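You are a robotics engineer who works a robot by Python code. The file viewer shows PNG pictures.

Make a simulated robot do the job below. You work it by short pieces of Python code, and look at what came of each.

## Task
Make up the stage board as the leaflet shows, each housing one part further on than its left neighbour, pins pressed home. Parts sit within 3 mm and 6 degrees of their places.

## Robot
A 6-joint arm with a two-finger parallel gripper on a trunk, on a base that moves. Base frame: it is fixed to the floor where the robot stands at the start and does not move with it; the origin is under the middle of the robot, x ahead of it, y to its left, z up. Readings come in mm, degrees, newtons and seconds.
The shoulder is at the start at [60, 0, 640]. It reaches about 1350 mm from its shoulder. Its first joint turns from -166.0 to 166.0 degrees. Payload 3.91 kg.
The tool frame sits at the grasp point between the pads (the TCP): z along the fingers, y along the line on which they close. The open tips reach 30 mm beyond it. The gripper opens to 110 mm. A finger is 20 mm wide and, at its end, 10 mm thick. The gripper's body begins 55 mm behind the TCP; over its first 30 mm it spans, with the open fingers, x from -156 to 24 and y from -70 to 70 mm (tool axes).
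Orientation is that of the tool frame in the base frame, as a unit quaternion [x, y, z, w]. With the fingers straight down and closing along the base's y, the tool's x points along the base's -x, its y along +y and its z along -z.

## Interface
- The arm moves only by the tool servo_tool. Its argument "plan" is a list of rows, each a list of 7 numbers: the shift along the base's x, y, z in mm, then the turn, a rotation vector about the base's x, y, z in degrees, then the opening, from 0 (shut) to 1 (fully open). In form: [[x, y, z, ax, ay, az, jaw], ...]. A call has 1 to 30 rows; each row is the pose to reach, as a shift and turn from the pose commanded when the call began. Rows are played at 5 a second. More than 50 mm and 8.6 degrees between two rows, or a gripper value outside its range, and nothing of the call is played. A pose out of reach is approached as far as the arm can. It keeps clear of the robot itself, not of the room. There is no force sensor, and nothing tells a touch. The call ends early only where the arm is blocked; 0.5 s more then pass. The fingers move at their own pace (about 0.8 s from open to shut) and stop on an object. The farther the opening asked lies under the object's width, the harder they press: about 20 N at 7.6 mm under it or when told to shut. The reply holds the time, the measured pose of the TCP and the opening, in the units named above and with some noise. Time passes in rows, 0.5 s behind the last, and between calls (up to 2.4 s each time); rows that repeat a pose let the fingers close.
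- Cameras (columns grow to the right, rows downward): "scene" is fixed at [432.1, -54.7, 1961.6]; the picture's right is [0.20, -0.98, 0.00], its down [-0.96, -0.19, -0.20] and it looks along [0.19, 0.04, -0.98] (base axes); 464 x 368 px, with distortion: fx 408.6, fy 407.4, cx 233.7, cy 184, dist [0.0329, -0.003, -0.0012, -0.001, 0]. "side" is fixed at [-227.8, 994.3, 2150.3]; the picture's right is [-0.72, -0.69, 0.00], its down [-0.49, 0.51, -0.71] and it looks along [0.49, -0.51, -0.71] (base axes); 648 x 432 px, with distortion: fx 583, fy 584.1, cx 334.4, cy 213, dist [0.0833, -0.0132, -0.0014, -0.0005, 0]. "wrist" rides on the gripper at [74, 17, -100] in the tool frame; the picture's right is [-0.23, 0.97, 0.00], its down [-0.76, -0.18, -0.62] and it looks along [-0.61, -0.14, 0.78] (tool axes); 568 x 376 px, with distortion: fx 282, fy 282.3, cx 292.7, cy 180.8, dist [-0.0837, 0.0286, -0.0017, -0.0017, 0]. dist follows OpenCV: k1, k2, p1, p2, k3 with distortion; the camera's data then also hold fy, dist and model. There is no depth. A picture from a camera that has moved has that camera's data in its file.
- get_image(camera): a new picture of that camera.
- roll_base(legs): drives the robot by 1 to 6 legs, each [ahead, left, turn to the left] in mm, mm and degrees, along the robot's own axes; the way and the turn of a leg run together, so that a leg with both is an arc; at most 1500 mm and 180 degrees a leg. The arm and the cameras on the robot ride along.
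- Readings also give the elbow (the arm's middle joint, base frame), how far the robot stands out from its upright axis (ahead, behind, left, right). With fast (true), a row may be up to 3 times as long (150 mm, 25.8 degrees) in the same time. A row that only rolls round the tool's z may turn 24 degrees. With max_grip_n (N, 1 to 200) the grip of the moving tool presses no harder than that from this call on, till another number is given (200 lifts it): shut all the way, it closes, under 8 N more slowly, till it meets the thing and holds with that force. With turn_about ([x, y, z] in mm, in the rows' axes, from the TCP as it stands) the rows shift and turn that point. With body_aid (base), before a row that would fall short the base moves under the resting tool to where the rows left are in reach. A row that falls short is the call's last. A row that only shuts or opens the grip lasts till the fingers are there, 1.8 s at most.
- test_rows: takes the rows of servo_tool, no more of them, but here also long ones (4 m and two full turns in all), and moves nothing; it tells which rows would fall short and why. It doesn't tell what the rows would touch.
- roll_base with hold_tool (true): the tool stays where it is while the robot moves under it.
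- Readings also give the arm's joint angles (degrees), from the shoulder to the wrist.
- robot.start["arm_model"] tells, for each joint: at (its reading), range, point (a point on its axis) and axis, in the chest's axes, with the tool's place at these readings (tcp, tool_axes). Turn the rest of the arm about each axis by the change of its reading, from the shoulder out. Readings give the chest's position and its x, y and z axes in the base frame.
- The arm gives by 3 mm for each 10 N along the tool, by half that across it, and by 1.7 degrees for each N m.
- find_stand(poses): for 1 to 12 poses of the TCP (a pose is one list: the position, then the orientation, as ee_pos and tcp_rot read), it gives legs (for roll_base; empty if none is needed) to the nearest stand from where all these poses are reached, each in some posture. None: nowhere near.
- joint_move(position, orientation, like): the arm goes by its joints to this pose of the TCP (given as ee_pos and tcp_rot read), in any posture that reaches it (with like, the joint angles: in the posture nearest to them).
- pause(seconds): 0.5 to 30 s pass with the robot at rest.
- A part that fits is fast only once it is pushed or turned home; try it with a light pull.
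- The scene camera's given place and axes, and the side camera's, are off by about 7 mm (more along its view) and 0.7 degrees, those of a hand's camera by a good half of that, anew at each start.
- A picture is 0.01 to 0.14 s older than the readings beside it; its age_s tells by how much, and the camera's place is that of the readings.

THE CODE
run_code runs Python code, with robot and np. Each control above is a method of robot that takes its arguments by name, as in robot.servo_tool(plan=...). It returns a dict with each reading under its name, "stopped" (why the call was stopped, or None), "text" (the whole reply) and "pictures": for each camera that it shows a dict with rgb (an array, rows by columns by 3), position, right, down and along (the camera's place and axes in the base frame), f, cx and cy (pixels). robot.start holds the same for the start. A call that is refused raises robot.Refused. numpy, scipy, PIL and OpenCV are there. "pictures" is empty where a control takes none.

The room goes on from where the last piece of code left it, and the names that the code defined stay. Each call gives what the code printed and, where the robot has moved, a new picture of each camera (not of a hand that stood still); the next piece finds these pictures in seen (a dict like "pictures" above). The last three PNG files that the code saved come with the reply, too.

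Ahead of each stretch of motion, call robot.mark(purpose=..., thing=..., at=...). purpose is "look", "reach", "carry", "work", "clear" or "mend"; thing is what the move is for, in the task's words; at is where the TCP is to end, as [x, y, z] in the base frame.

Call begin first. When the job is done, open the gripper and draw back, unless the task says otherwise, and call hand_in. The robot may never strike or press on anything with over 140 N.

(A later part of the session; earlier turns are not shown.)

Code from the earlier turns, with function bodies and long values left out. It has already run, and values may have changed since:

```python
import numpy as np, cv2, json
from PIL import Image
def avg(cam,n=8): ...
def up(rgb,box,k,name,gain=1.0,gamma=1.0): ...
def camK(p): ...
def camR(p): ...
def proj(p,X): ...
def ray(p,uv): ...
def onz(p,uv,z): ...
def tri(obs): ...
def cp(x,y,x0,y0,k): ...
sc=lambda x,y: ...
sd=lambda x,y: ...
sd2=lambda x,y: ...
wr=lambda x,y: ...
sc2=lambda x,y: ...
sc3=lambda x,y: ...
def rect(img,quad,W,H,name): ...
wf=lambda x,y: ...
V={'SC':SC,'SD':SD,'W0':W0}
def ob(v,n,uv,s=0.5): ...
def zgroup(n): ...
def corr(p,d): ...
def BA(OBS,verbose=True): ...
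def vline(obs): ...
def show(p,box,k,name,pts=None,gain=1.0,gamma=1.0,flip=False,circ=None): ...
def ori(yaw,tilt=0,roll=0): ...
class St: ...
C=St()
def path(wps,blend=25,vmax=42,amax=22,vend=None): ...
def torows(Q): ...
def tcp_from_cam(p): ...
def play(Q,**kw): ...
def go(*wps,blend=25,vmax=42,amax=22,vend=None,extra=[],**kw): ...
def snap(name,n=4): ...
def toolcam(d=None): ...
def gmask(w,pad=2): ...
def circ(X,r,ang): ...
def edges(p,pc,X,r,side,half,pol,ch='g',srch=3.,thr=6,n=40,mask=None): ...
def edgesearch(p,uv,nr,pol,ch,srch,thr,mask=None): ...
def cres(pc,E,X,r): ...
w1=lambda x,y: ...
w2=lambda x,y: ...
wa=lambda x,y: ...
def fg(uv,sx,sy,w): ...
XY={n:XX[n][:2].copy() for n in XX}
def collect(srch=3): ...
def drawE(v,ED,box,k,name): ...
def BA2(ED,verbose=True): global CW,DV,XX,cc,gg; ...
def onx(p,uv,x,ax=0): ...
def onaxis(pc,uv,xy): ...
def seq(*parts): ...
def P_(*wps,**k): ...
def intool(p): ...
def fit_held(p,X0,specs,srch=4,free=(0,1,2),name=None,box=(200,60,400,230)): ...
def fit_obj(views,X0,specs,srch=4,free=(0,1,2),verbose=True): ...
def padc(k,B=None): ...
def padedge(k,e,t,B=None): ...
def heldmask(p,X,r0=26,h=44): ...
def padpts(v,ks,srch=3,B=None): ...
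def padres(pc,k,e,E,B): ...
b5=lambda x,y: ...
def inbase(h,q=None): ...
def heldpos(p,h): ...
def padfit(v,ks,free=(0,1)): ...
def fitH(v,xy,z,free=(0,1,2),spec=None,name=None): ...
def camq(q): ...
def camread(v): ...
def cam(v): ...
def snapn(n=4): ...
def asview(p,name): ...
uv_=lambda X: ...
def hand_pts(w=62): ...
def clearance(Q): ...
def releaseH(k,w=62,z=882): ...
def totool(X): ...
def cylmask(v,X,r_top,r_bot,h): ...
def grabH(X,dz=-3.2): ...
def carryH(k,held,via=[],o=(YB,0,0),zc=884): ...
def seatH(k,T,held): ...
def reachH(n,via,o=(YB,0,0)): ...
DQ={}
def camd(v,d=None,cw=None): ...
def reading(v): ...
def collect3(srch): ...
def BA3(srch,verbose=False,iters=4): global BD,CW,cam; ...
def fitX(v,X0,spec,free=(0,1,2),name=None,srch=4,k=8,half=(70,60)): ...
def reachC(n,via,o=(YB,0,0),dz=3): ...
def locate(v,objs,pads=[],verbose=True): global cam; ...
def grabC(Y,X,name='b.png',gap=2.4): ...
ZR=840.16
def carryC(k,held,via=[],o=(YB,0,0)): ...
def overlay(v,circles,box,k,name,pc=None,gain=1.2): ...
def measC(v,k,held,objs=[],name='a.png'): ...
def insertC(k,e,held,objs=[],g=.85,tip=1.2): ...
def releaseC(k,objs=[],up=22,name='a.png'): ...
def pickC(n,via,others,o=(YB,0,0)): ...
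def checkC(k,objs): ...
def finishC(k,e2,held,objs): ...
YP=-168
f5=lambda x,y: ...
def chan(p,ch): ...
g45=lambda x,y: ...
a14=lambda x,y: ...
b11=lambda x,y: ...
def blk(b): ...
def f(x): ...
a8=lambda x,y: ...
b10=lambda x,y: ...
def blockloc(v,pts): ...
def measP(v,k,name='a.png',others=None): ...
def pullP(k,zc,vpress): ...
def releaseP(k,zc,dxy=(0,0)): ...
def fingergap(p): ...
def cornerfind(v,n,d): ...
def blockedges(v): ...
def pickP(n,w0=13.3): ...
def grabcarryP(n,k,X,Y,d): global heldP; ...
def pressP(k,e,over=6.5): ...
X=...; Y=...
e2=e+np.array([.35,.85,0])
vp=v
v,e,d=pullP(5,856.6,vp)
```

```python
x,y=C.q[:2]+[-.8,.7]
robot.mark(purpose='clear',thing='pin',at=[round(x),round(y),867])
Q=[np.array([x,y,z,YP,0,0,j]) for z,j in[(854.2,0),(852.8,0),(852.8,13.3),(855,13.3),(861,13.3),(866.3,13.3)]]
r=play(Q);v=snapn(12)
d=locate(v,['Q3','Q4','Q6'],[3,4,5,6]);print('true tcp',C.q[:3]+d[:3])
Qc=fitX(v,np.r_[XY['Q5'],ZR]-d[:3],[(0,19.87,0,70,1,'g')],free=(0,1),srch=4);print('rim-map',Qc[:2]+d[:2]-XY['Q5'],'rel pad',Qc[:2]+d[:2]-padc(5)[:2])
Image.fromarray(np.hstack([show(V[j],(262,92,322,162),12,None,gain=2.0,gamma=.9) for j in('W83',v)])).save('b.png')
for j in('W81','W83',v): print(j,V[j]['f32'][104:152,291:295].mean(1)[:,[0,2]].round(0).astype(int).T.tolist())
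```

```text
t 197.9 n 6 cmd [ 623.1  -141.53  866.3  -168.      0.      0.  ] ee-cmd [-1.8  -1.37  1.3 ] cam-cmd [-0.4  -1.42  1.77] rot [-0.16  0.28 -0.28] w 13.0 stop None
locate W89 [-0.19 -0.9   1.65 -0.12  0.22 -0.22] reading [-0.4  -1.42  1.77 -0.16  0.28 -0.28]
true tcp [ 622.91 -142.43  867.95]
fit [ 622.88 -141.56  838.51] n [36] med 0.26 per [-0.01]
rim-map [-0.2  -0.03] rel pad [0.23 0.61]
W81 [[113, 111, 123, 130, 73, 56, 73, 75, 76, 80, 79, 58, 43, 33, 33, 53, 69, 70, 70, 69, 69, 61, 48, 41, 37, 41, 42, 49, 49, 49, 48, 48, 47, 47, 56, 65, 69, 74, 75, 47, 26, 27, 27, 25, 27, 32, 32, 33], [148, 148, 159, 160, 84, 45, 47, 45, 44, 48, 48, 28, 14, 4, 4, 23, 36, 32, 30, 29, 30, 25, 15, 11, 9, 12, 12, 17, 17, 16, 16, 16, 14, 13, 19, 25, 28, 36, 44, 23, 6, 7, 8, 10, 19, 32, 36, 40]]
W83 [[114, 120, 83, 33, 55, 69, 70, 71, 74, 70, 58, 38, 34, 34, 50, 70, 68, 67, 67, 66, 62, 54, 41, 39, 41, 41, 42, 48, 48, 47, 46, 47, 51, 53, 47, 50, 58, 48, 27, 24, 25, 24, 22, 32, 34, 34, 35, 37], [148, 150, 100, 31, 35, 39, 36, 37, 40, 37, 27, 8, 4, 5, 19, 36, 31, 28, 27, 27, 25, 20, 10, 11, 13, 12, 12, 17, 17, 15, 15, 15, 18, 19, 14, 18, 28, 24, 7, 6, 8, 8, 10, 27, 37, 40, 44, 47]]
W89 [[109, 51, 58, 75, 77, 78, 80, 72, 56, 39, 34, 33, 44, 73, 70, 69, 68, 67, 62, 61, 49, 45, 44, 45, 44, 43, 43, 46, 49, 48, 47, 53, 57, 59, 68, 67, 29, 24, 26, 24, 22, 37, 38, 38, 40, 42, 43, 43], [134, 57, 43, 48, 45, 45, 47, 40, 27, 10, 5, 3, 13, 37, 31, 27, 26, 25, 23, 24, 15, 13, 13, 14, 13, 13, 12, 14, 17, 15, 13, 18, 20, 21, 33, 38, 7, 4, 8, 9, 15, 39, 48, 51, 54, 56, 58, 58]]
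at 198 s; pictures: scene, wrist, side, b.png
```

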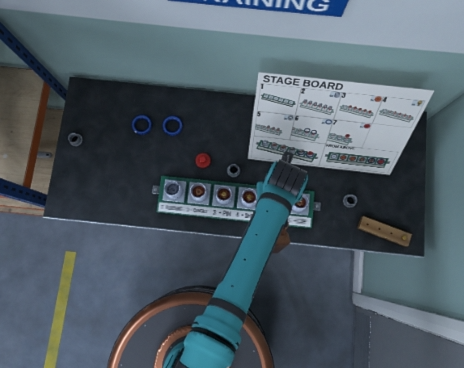

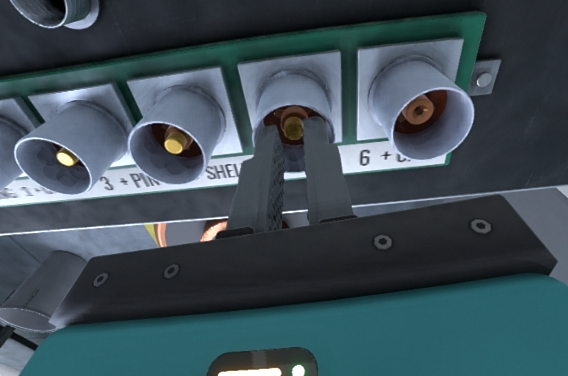

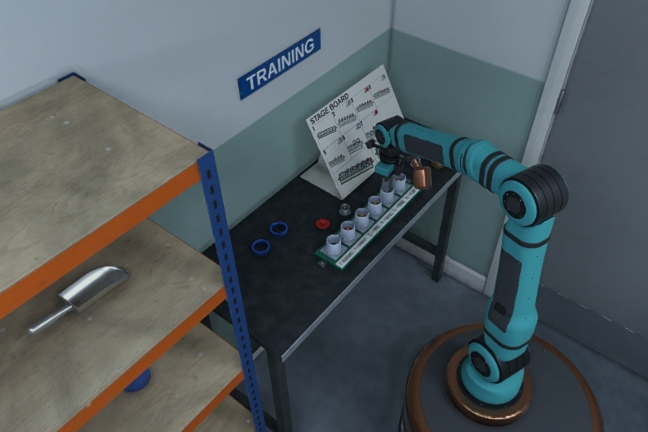

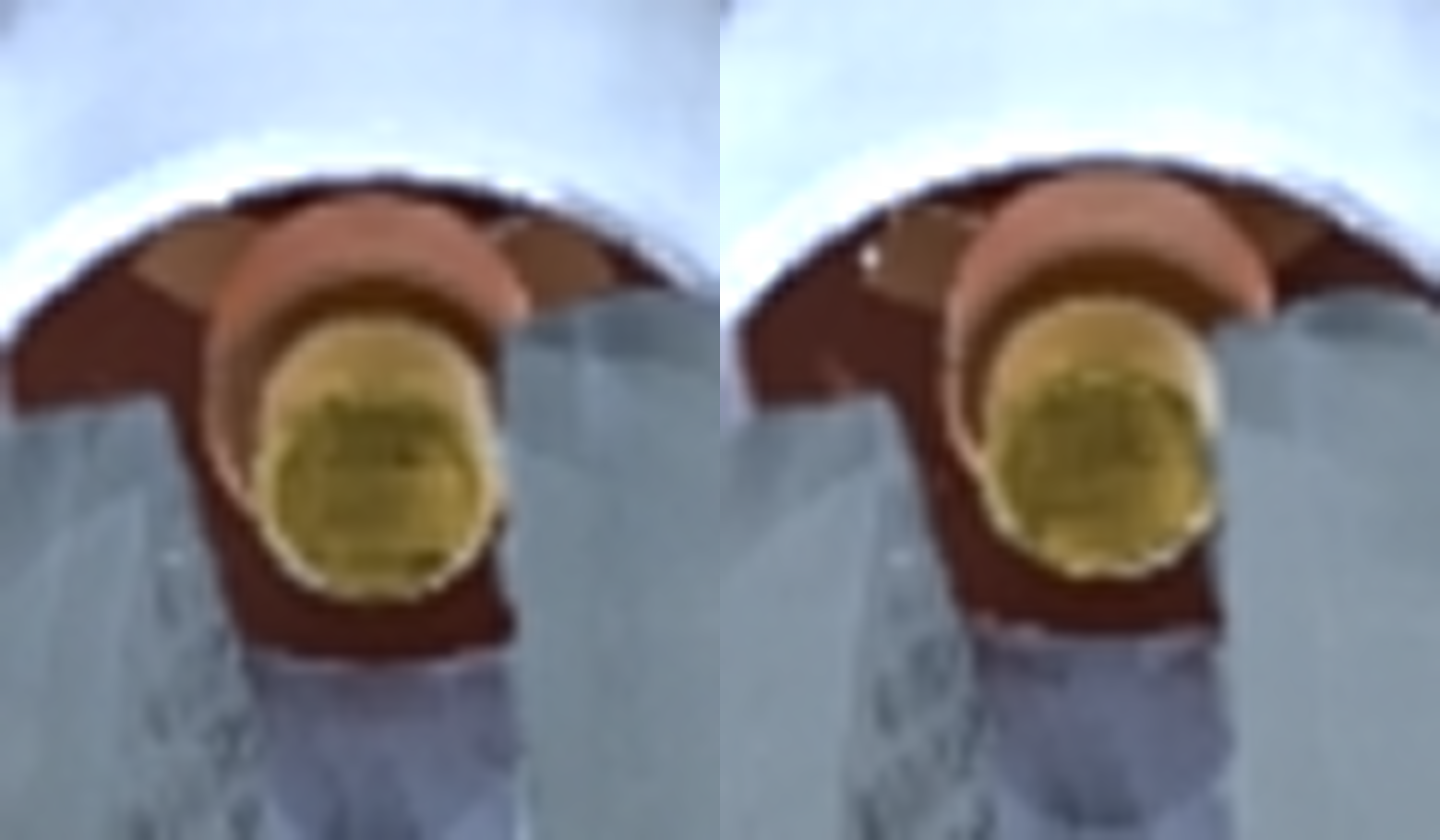

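```python
XY['Q5']=Qc[:2]+d[:2]
X,Y,d=pickP('Pd')
```

```text
{'wall': 236, 'rack': 648, 'rwall': 18, 'leaf': 124}
t 201.2 n 14 cmd [ 593.02 -521.04  833.68 -168.      0.      0.  ] ee-cmd [-0.82 -2.86 -0.28] cam-cmd [-0.27 -2.41 -1.31] rot [-0.18 -0.09 -0.01] w 21.8 stop None
fit [ 592.57 -519.54  807.98] n [21, 38] med 0.25 per [-0.13, -0.07]
d [-0.9  -2.49 -0.75 -0.17 -0.03 -0.04] seen-map [-0.45  1.5   1.6 ] pin vs block [-0.69 -0.59  0.  ]
at 201 s; pictures: scene, wrist, side, c.png
```

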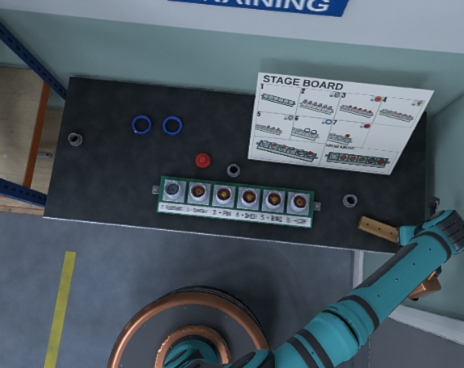

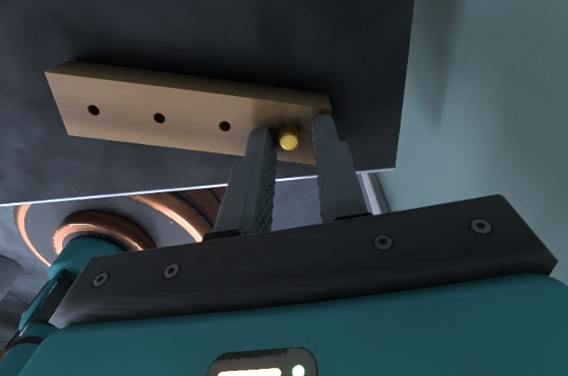

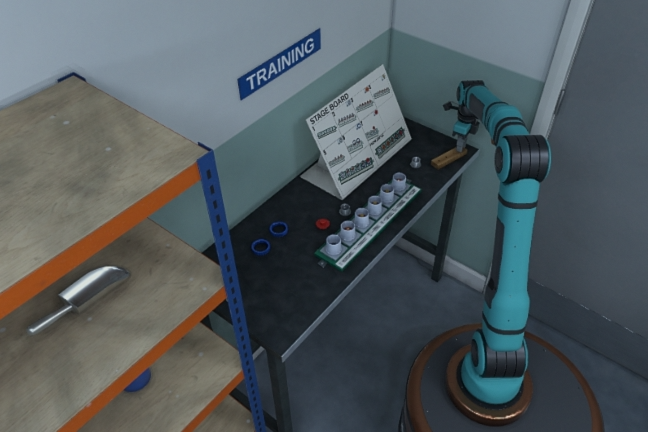

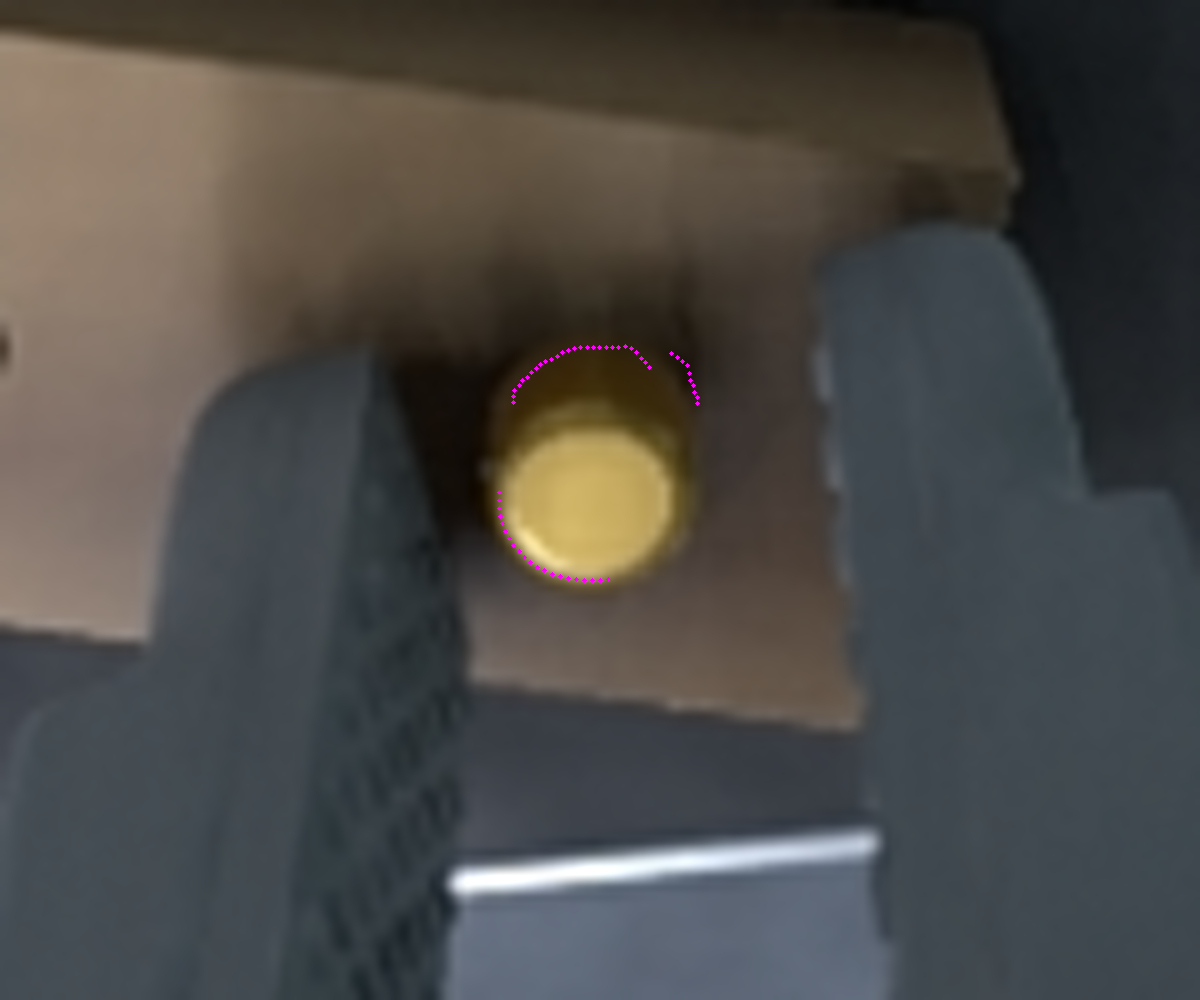

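```python
e,eq,d=grabcarryP('Pd',6,X,Y,d)
```

```text
t 201.9 n 2 cmd [ 592.94 -519.6   831.96 -168.      0.      0.  ] ee-cmd [-1.94 -2.7  -1.56] cam-cmd [-0.94 -2.38 -1.69] rot [-0.02  0.05 -0.01] w 9.9 stop None
fit [  0.31   0.   -23.78] n [20, 27] med 0.12 per [0.13, 0.12]
held at pick [  0.31   0.   -23.78]
{'wall': 236, 'rack': 721, 'rwall': 20, 'leaf': 122}
t 205.2 n 13 cmd [ 630.35 -214.22  873.99 -168.      0.      0.  ] ee-cmd [-1.05 -1.58  1.01] cam-cmd [-2.24 -1.7   1.58] rot [-0.09 -0.02  0.08] w 9.9 stop None
fit [  0.29   0.   -23.78] n [21, 26] med 0.09 per [-0.03, -0.09]
held now [  0.29   0.   -23.78]
locate W92 [ 0.02 -1.33  1.18 -0.15 -0.03 -0.05] reading [-2.24 -1.7   1.58 -0.09 -0.02  0.08]
fit [ 629.82 -212.97  838.98] n [38] med 0.24 per [-0.01]
pin top - boss [ 0.67 -0.94 29.03] pin - rim [ 0.83 -1.19 11.23] rim - map [-0.14  0.41]
at 205 s; pictures: scene, wrist, side, a.png
```

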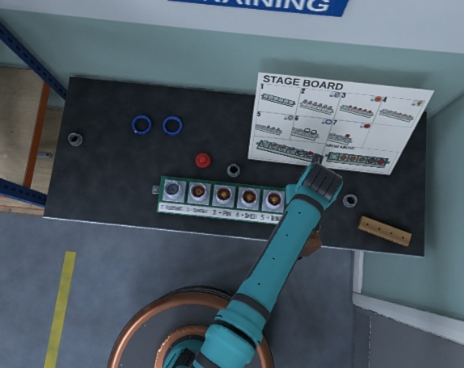

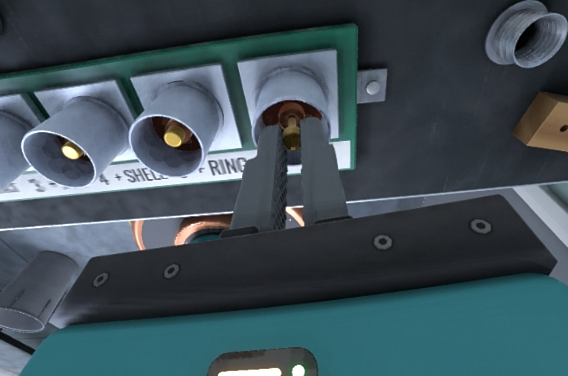

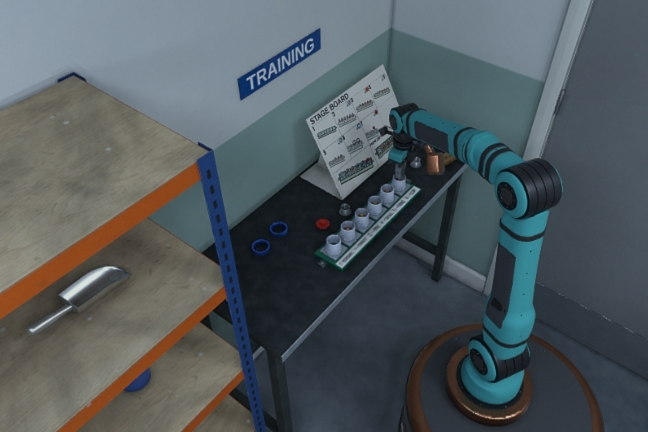

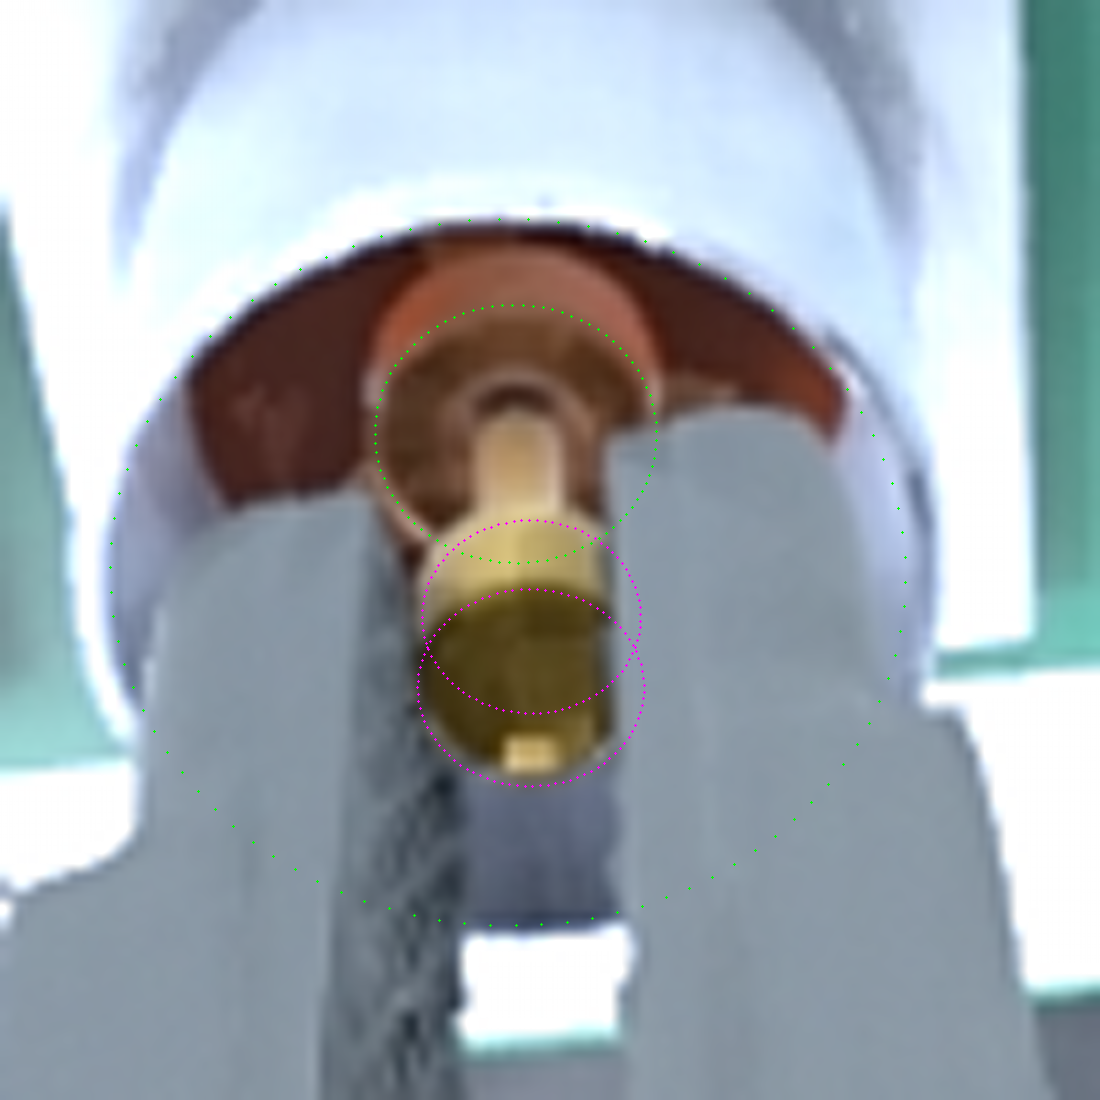

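```python
e2=e+np.array([.25,.85,0])
v,zh,e,d=pressP(6,e2,over=6.8)
print('true tcp',C.q[:3]+d[:3])
print(V[v]['f32'][110:166,291:295].mean(1)[:,[0,2]].round(0).astype(int).T.tolist())
```

```text
t 207.1 n 9 cmd [ 629.62 -214.15  845.87 -168.      0.      0.  ] ee-cmd [-2.42 -0.85  6.73] cam-cmd [-2.11 -2.18  8.07] rot [0.05 0.1  0.05] w 9.9 stop None
home cmd z 852.6666043118245
locate W93 [-0.62 -1.01  7.7  -0.03  0.05 -0.05] reading [-2.11 -2.18  8.07  0.05  0.1   0.05]
fit [ 631.19 -213.67  832.46] n [23] med 0.27 per [0.02]
pin top - boss [-0.71 -0.55  7.42] pin - rim [ -1.28  -0.42 -10.38] rim - map [0.59 0.03]
true tcp [ 629.   -215.16  853.56]
[[130, 129, 126, 128, 78, 73, 79, 81, 82, 85, 75, 64, 41, 37, 37, 37, 51, 66, 66, 65, 65, 72, 79, 69, 50, 42, 44, 59, 60, 63, 64, 64, 63, 61, 50, 44, 33, 32, 32, 32, 34, 31, 29, 29, 27, 36, 47, 41, 38, 39, 40, 40, 39, 39, 37, 36], [164, 164, 160, 152, 81, 55, 50, 49, 50, 52, 43, 32, 10, 6, 6, 6, 18, 31, 27, 25, 23, 28, 35, 28, 14, 9, 11, 24, 22, 23, 24, 25, 25, 25, 16, 14, 6, 7, 8, 9, 12, 10, 10, 10, 14, 33, 53, 51, 50, 52, 54, 56, 54, 54, 53, 52]]
at 207 s; pictures: scene, wrist, side, c.png
```

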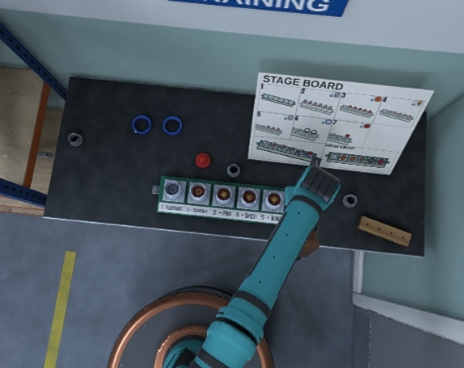

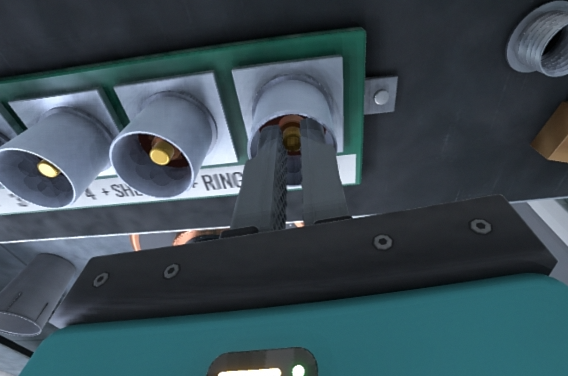

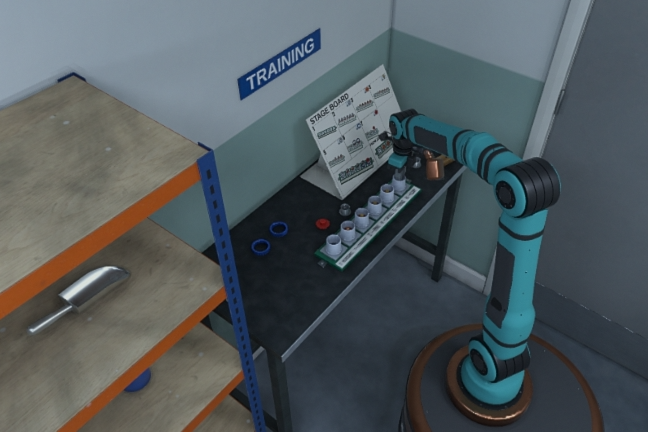

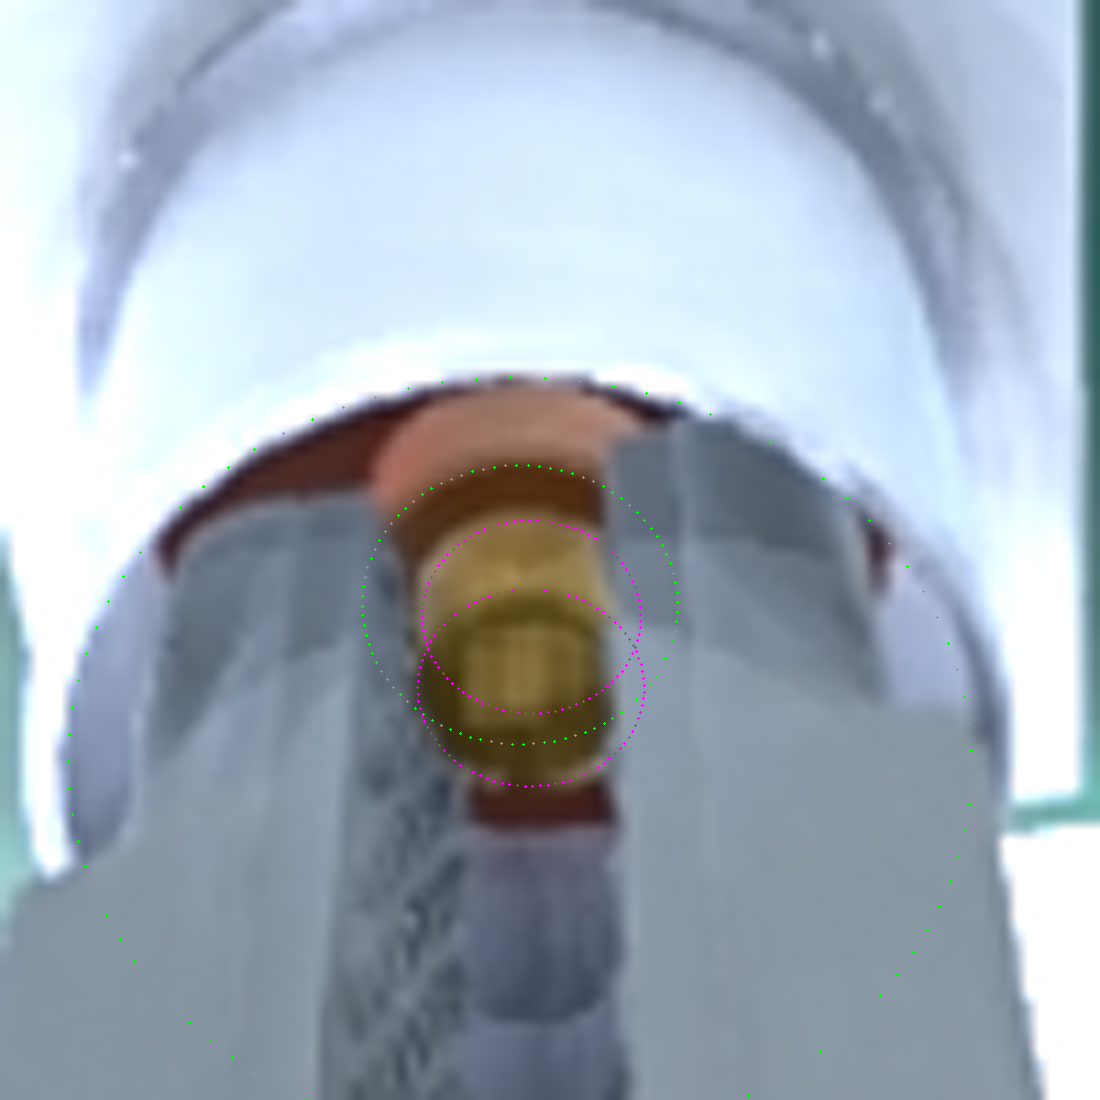

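```python
ks=['W67','W68','W69','W70','W71','W76','W77','W82','W87','W88','W93']
for k in ks: print(k,np.round(DQ.get(k,np.zeros(6))[:3],2),np.round(cam(k)['position'],1))
box=(262,66,322,162)
ims=[show(V[j],box,5,None,gain=1.6,gamma=.9) for j in ks]+[np.zeros((480,300,3),np.uint8)]
Image.fromarray(np.vstack([np.hstack(ims[:6]),np.hstack(ims[6:])])).save('a.png')
```

```text
W67 [-1.07  0.09  7.22] [683.1  -1.9 949.1]
W68 [0. 0. 0.] [683.1  -1.9 949.1]
W69 [-0.94 -0.11  0.13] [683.1  -1.9 958.9]
W70 [-1.26  0.18  1.2 ] [683.5  -1.9 955.2]
W71 [0. 0. 0.] [683.5  -1.9 955.2]
W76 [ 0.43 -0.16  7.16] [691.3 -73.2 949.3]
W77 [-0.78 -0.09  1.54] [691.3 -73.2 958.9]
W82 [-0.96 -0.07  0.82] [690.3 -73.  960.4]
W87 [-0.42 -0.9   6.58] [ 699.1 -143.9  949.9]
W88 [ 0.59 -1.33  0.6 ] [ 699.1 -143.9  959.2]
W93 [-0.62 -1.01  7.7 ] [ 704.9 -215.8  948.4]
at 207 s; pictures: a.png
```

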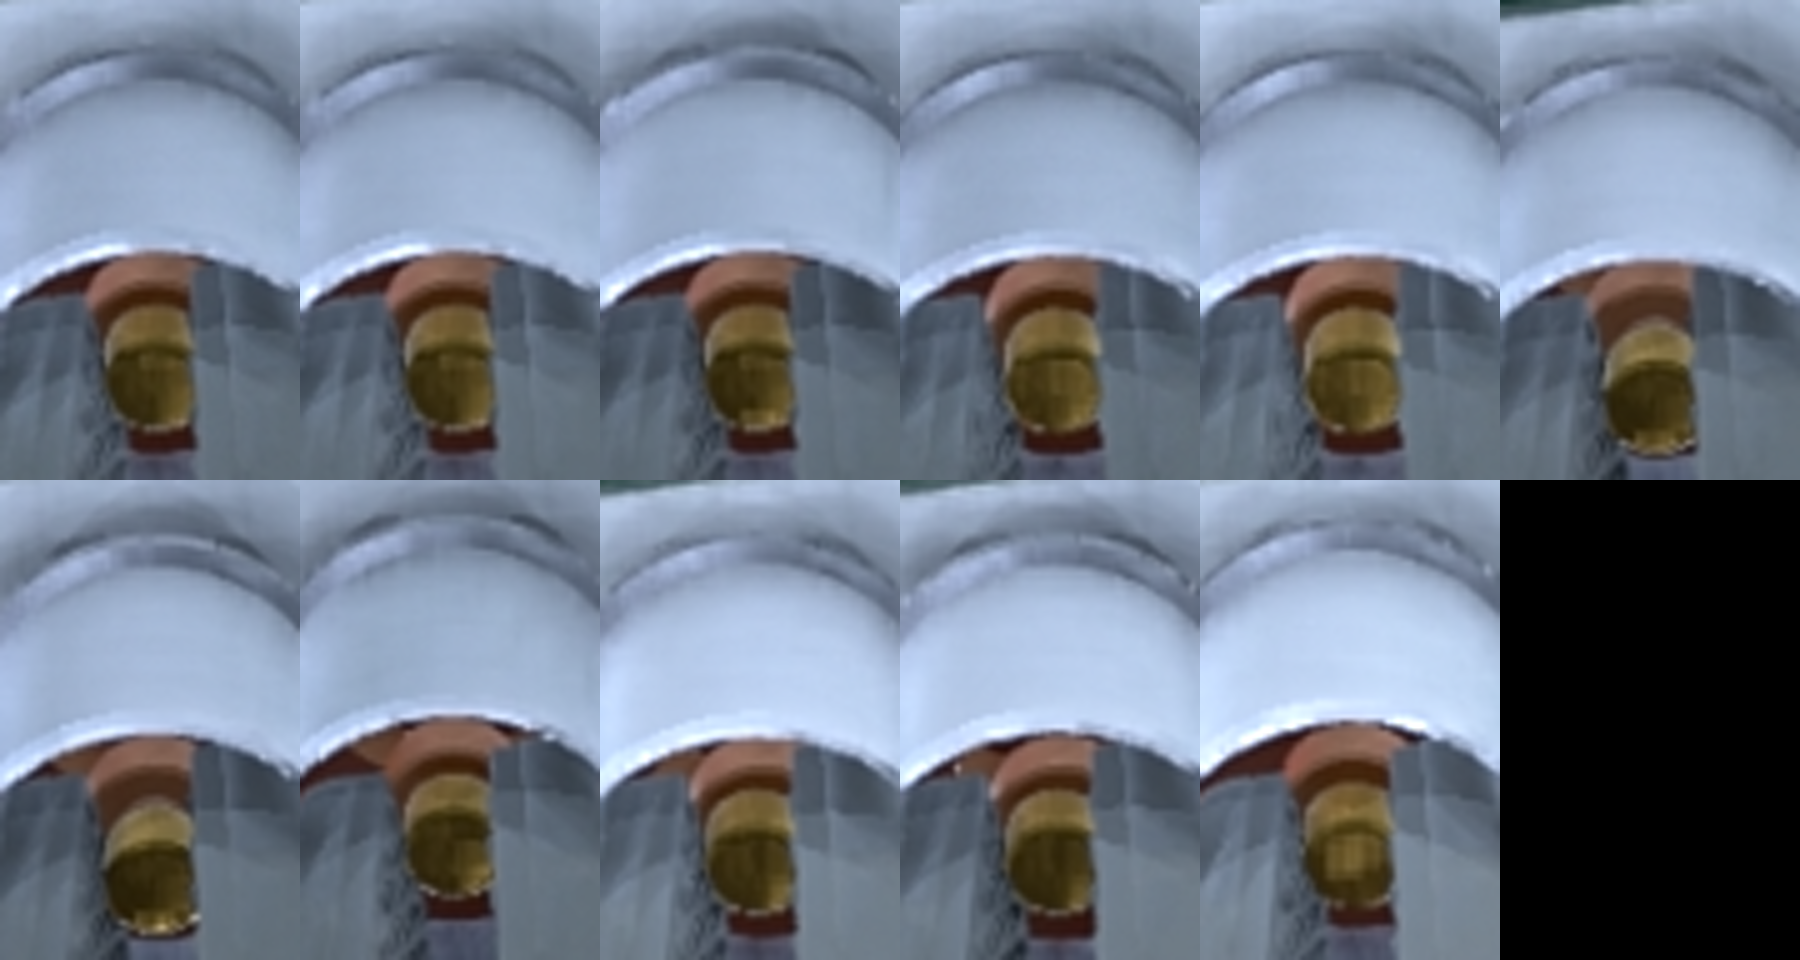

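```python
def st(j,box,k):
    a=V[j]['f32'][box[1]:box[3],box[0]:box[2]].mean(2);lo,hi=np.percentile(a,[3,97]);a=np.clip((a-lo)/(hi-lo),0,1)*255
    return cv2.resize(a.astype(np.float32),None,fx=k,fy=k,interpolation=cv2.INTER_CUBIC).clip(0,255).astype(np.uint8)
box=(240,60,345,110)
Image.fromarray(np.vstack([np.hstack([st(j,box,7) for j in pr]) for pr in[('W67','W69'),('W76','W77'),('W87','W88')]])).save('a.png')
```

```text
at 207 s; pictures: a.png
```

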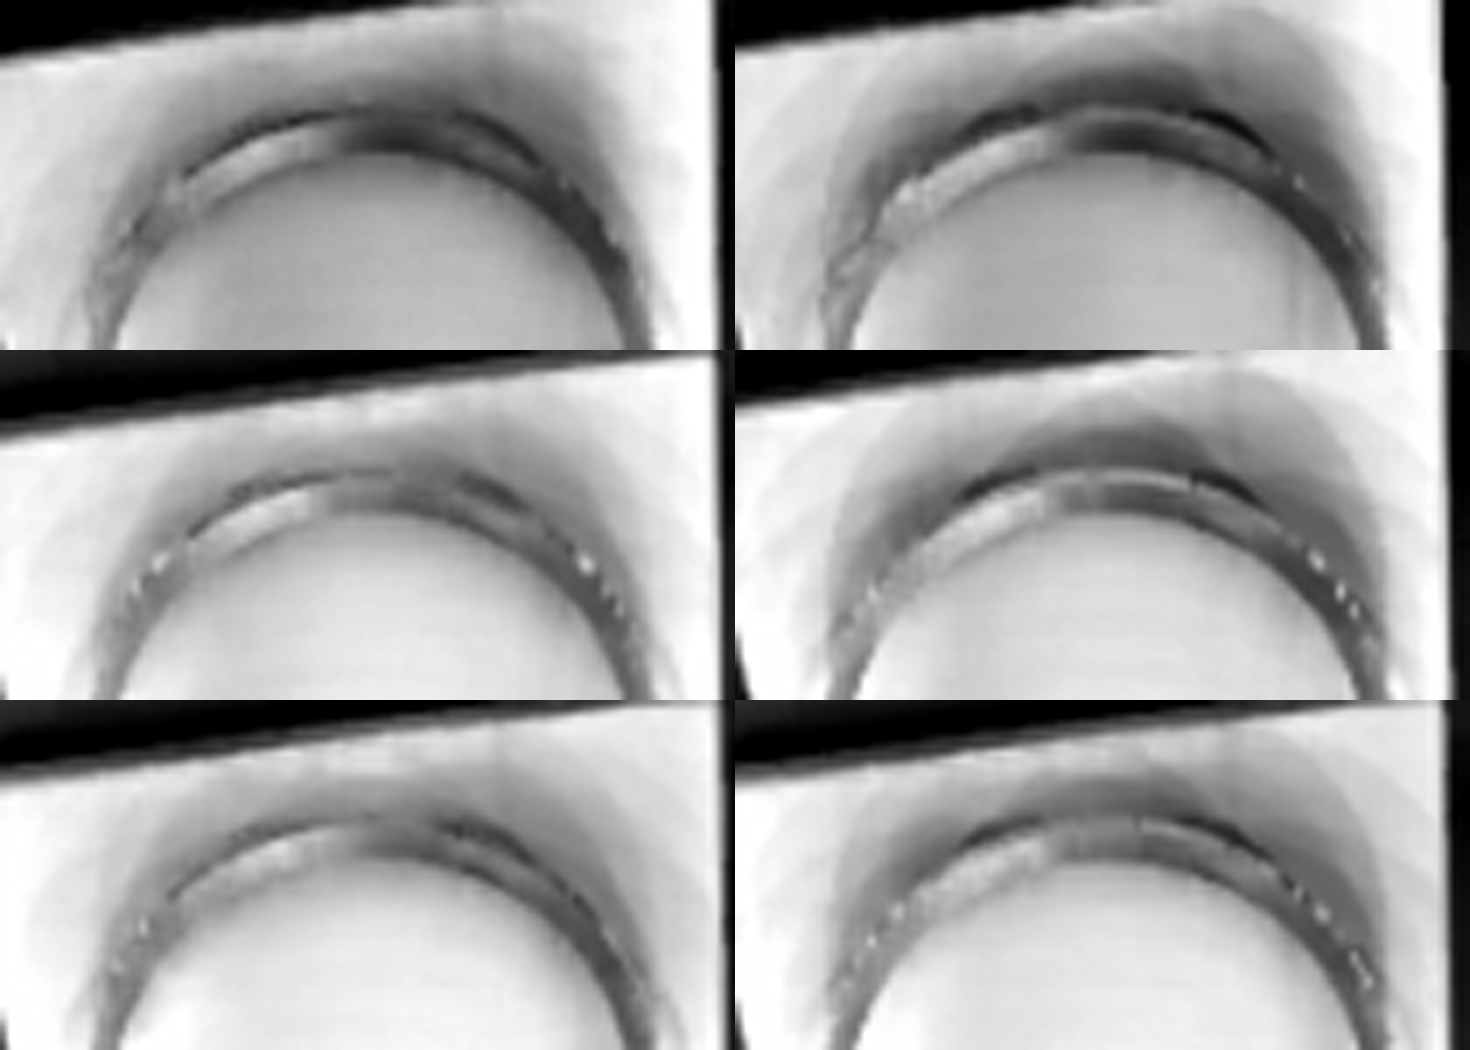

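```python
vp=v
x,y=C.q[:2]+[.4,.3];z0=C.q[2]
play([np.array([x,y,z0+(855.6-z0)*f,YP,0,0,0]) for f in(.4,.8,1)]);v=snapn(10);e,eq,d=measP(v,6,'b.png')
print('true tcp',C.q[:3]+d[:3])
print(V[v]['f32'][110:166,291:295].mean(1)[:,[0,2]].round(0).astype(int).T.tolist())
box=(240,60,345,110)
Image.fromarray(np.hstack([st(j,box,7) for j in (vp,v)])).save('a.png')
```

```text
t 208.2 n 3 cmd [ 630.02 -213.85  855.6  -168.      0.      0.  ] ee-cmd [-1.12 -1.35 -0.2 ] cam-cmd [-0.72 -0.77 -0.28] rot [-0.1   0.39 -0.01] w 9.9 stop None
locate W94 [-0.37 -1.11 -0.27 -0.16  0.27 -0.09] reading [-0.72 -0.77 -0.28 -0.1   0.39 -0.01]
fit [ 630.73 -213.23  840.43] n [23] med 0.27 per [-0.01]
pin top - boss [-0.06 -0.35  9.19] pin - rim [-0.42 -0.55 -8.61] rim - map [0.38 0.36]
true tcp [ 629.65 -214.96  855.33]
[[132, 131, 133, 138, 87, 71, 78, 81, 82, 84, 76, 64, 44, 37, 37, 37, 51, 67, 67, 66, 66, 71, 79, 66, 46, 40, 38, 45, 44, 42, 43, 43, 44, 44, 36, 33, 33, 33, 32, 33, 34, 31, 28, 28, 26, 30, 49, 42, 39, 39, 40, 41, 40, 38, 37, 37], [166, 166, 169, 167, 96, 57, 50, 48, 48, 51, 43, 33, 13, 6, 6, 6, 19, 32, 27, 25, 24, 28, 35, 27, 12, 10, 8, 15, 14, 13, 13, 14, 15, 15, 9, 7, 8, 8, 8, 9, 13, 11, 9, 10, 12, 25, 53, 51, 51, 52, 55, 56, 56, 55, 54, 53]]
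at 208 s; pictures: scene, wrist, side, b.png, a.png
```

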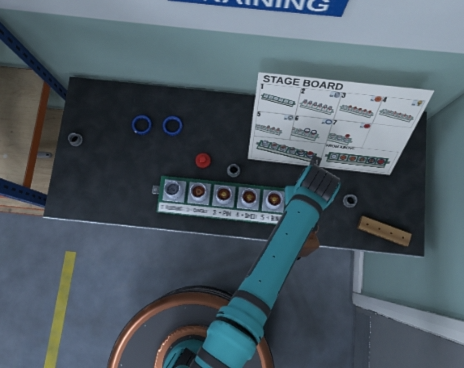

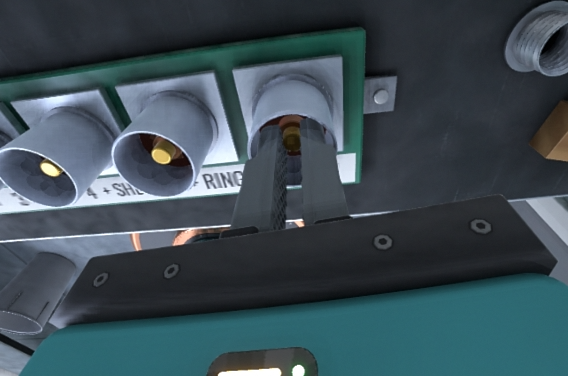

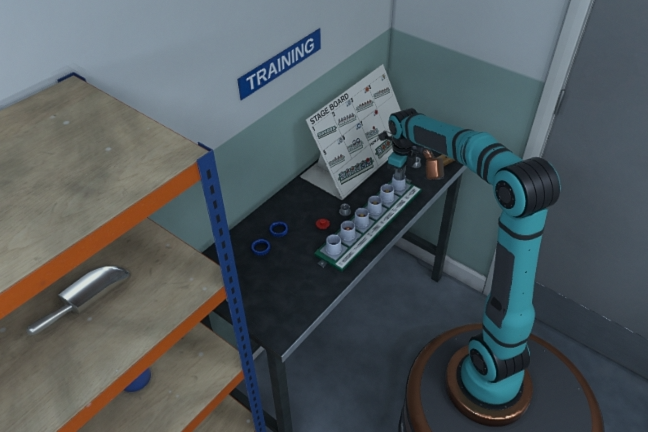

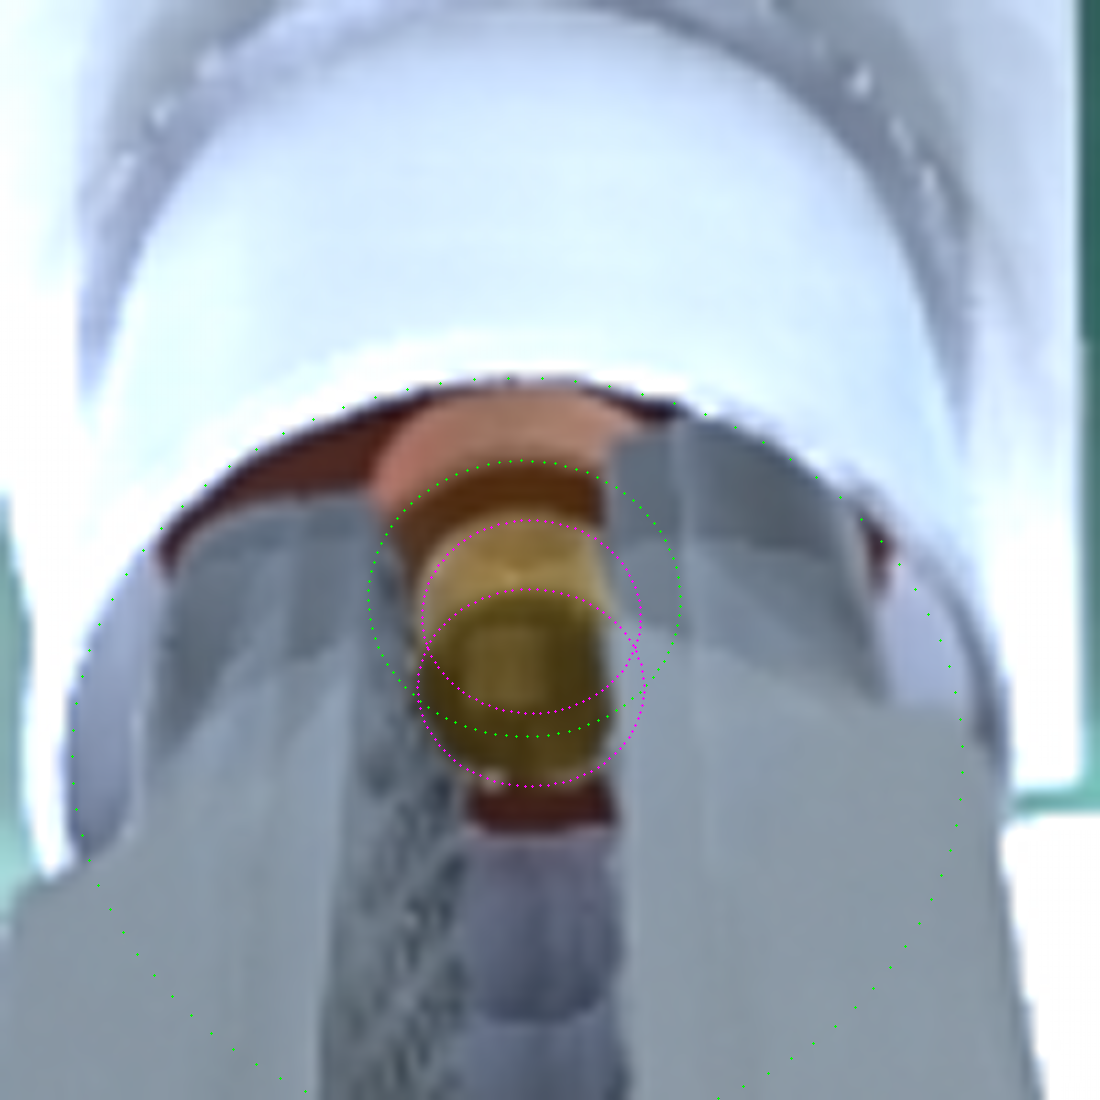

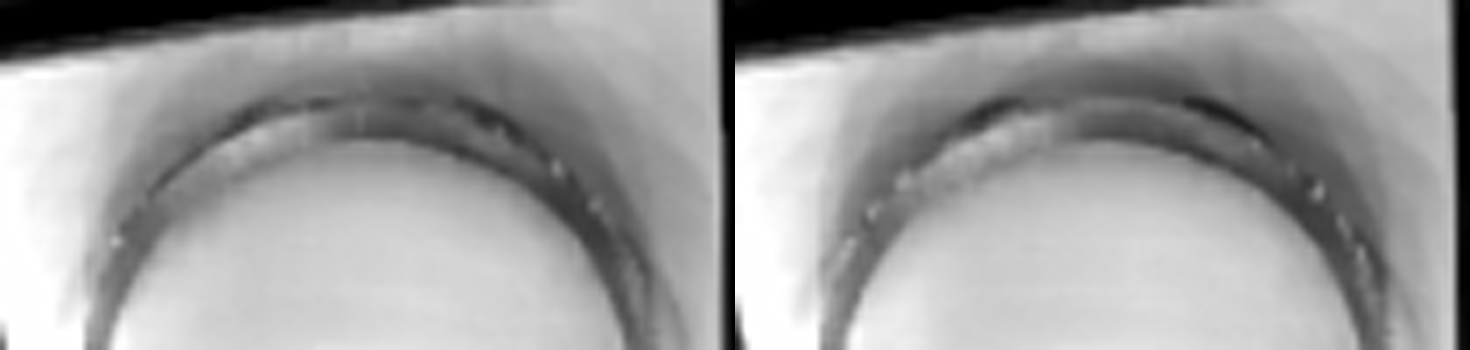

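```python
x,y=C.q[:2]+[.3,0]
robot.mark(purpose='clear',thing='pin',at=[round(x),round(y),866])
Q=[np.array([x,y,z,YP,0,0,j]) for z,j in[(853.0,0),(853.0,13.3),(855,13.3),(861,13.3),(866,13.3)]]
r=play(Q);v=snapn(12)
d=locate(v,['Q4','Q5'],[4,5,6]);print('true tcp',C.q[:3]+d[:3])
Qc=fitX(v,np.r_[XY['Q6'],ZR]-d[:3],[(0,19.87,0,70,1,'g')],free=(0,1),srch=4);print('rim-map',Qc[:2]+d[:2]-XY['Q6'],'rel pad',Qc[:2]+d[:2]-padc(6)[:2])
Image.fromarray(np.hstack([show(V[j],(262,92,322,162),9,None,gain=2.0,gamma=.9) for j in('W83','W89',v)])).save('b.png')
for j in(v,): print(j,V[j]['f32'][104:152,291:295].mean(1)[:,[0,2]].round(0).astype(int).T.tolist())
```

```text
t 209.5 n 5 cmd [ 630.32 -213.85  866.   -168.      0.      0.  ] ee-cmd [-0.52 -1.65 -0.4 ] cam-cmd [-0.77 -0.09  0.9 ] rot [ 0.1  -0.15  0.04] w 13.8 stop None
locate W95 [ 0.09 -0.46  0.83 -0.02 -0.11 -0.06] reading [-0.77 -0.09  0.9   0.1  -0.15  0.04]
true tcp [ 630.41 -214.31  866.83]
fit [ 629.6  -214.14  839.33] n [26] med 0.11 per [0.0]
rim-map [-0.29  0.11] rel pad [-0.13  0.21]
W95 [[132, 143, 130, 50, 39, 70, 72, 74, 76, 76, 64, 49, 39, 37, 43, 66, 77, 76, 76, 75, 78, 71, 54, 41, 44, 45, 46, 52, 52, 51, 50, 50, 50, 50, 47, 48, 50, 60, 50, 28, 27, 28, 25, 31, 39, 37, 39, 41], [169, 178, 155, 54, 22, 40, 38, 38, 41, 42, 31, 18, 8, 7, 12, 30, 37, 33, 31, 29, 33, 29, 17, 8, 12, 14, 14, 18, 18, 17, 16, 16, 16, 16, 14, 16, 21, 35, 31, 10, 9, 10, 12, 24, 39, 42, 46, 50]]
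at 210 s; pictures: scene, wrist, side, b.png
```

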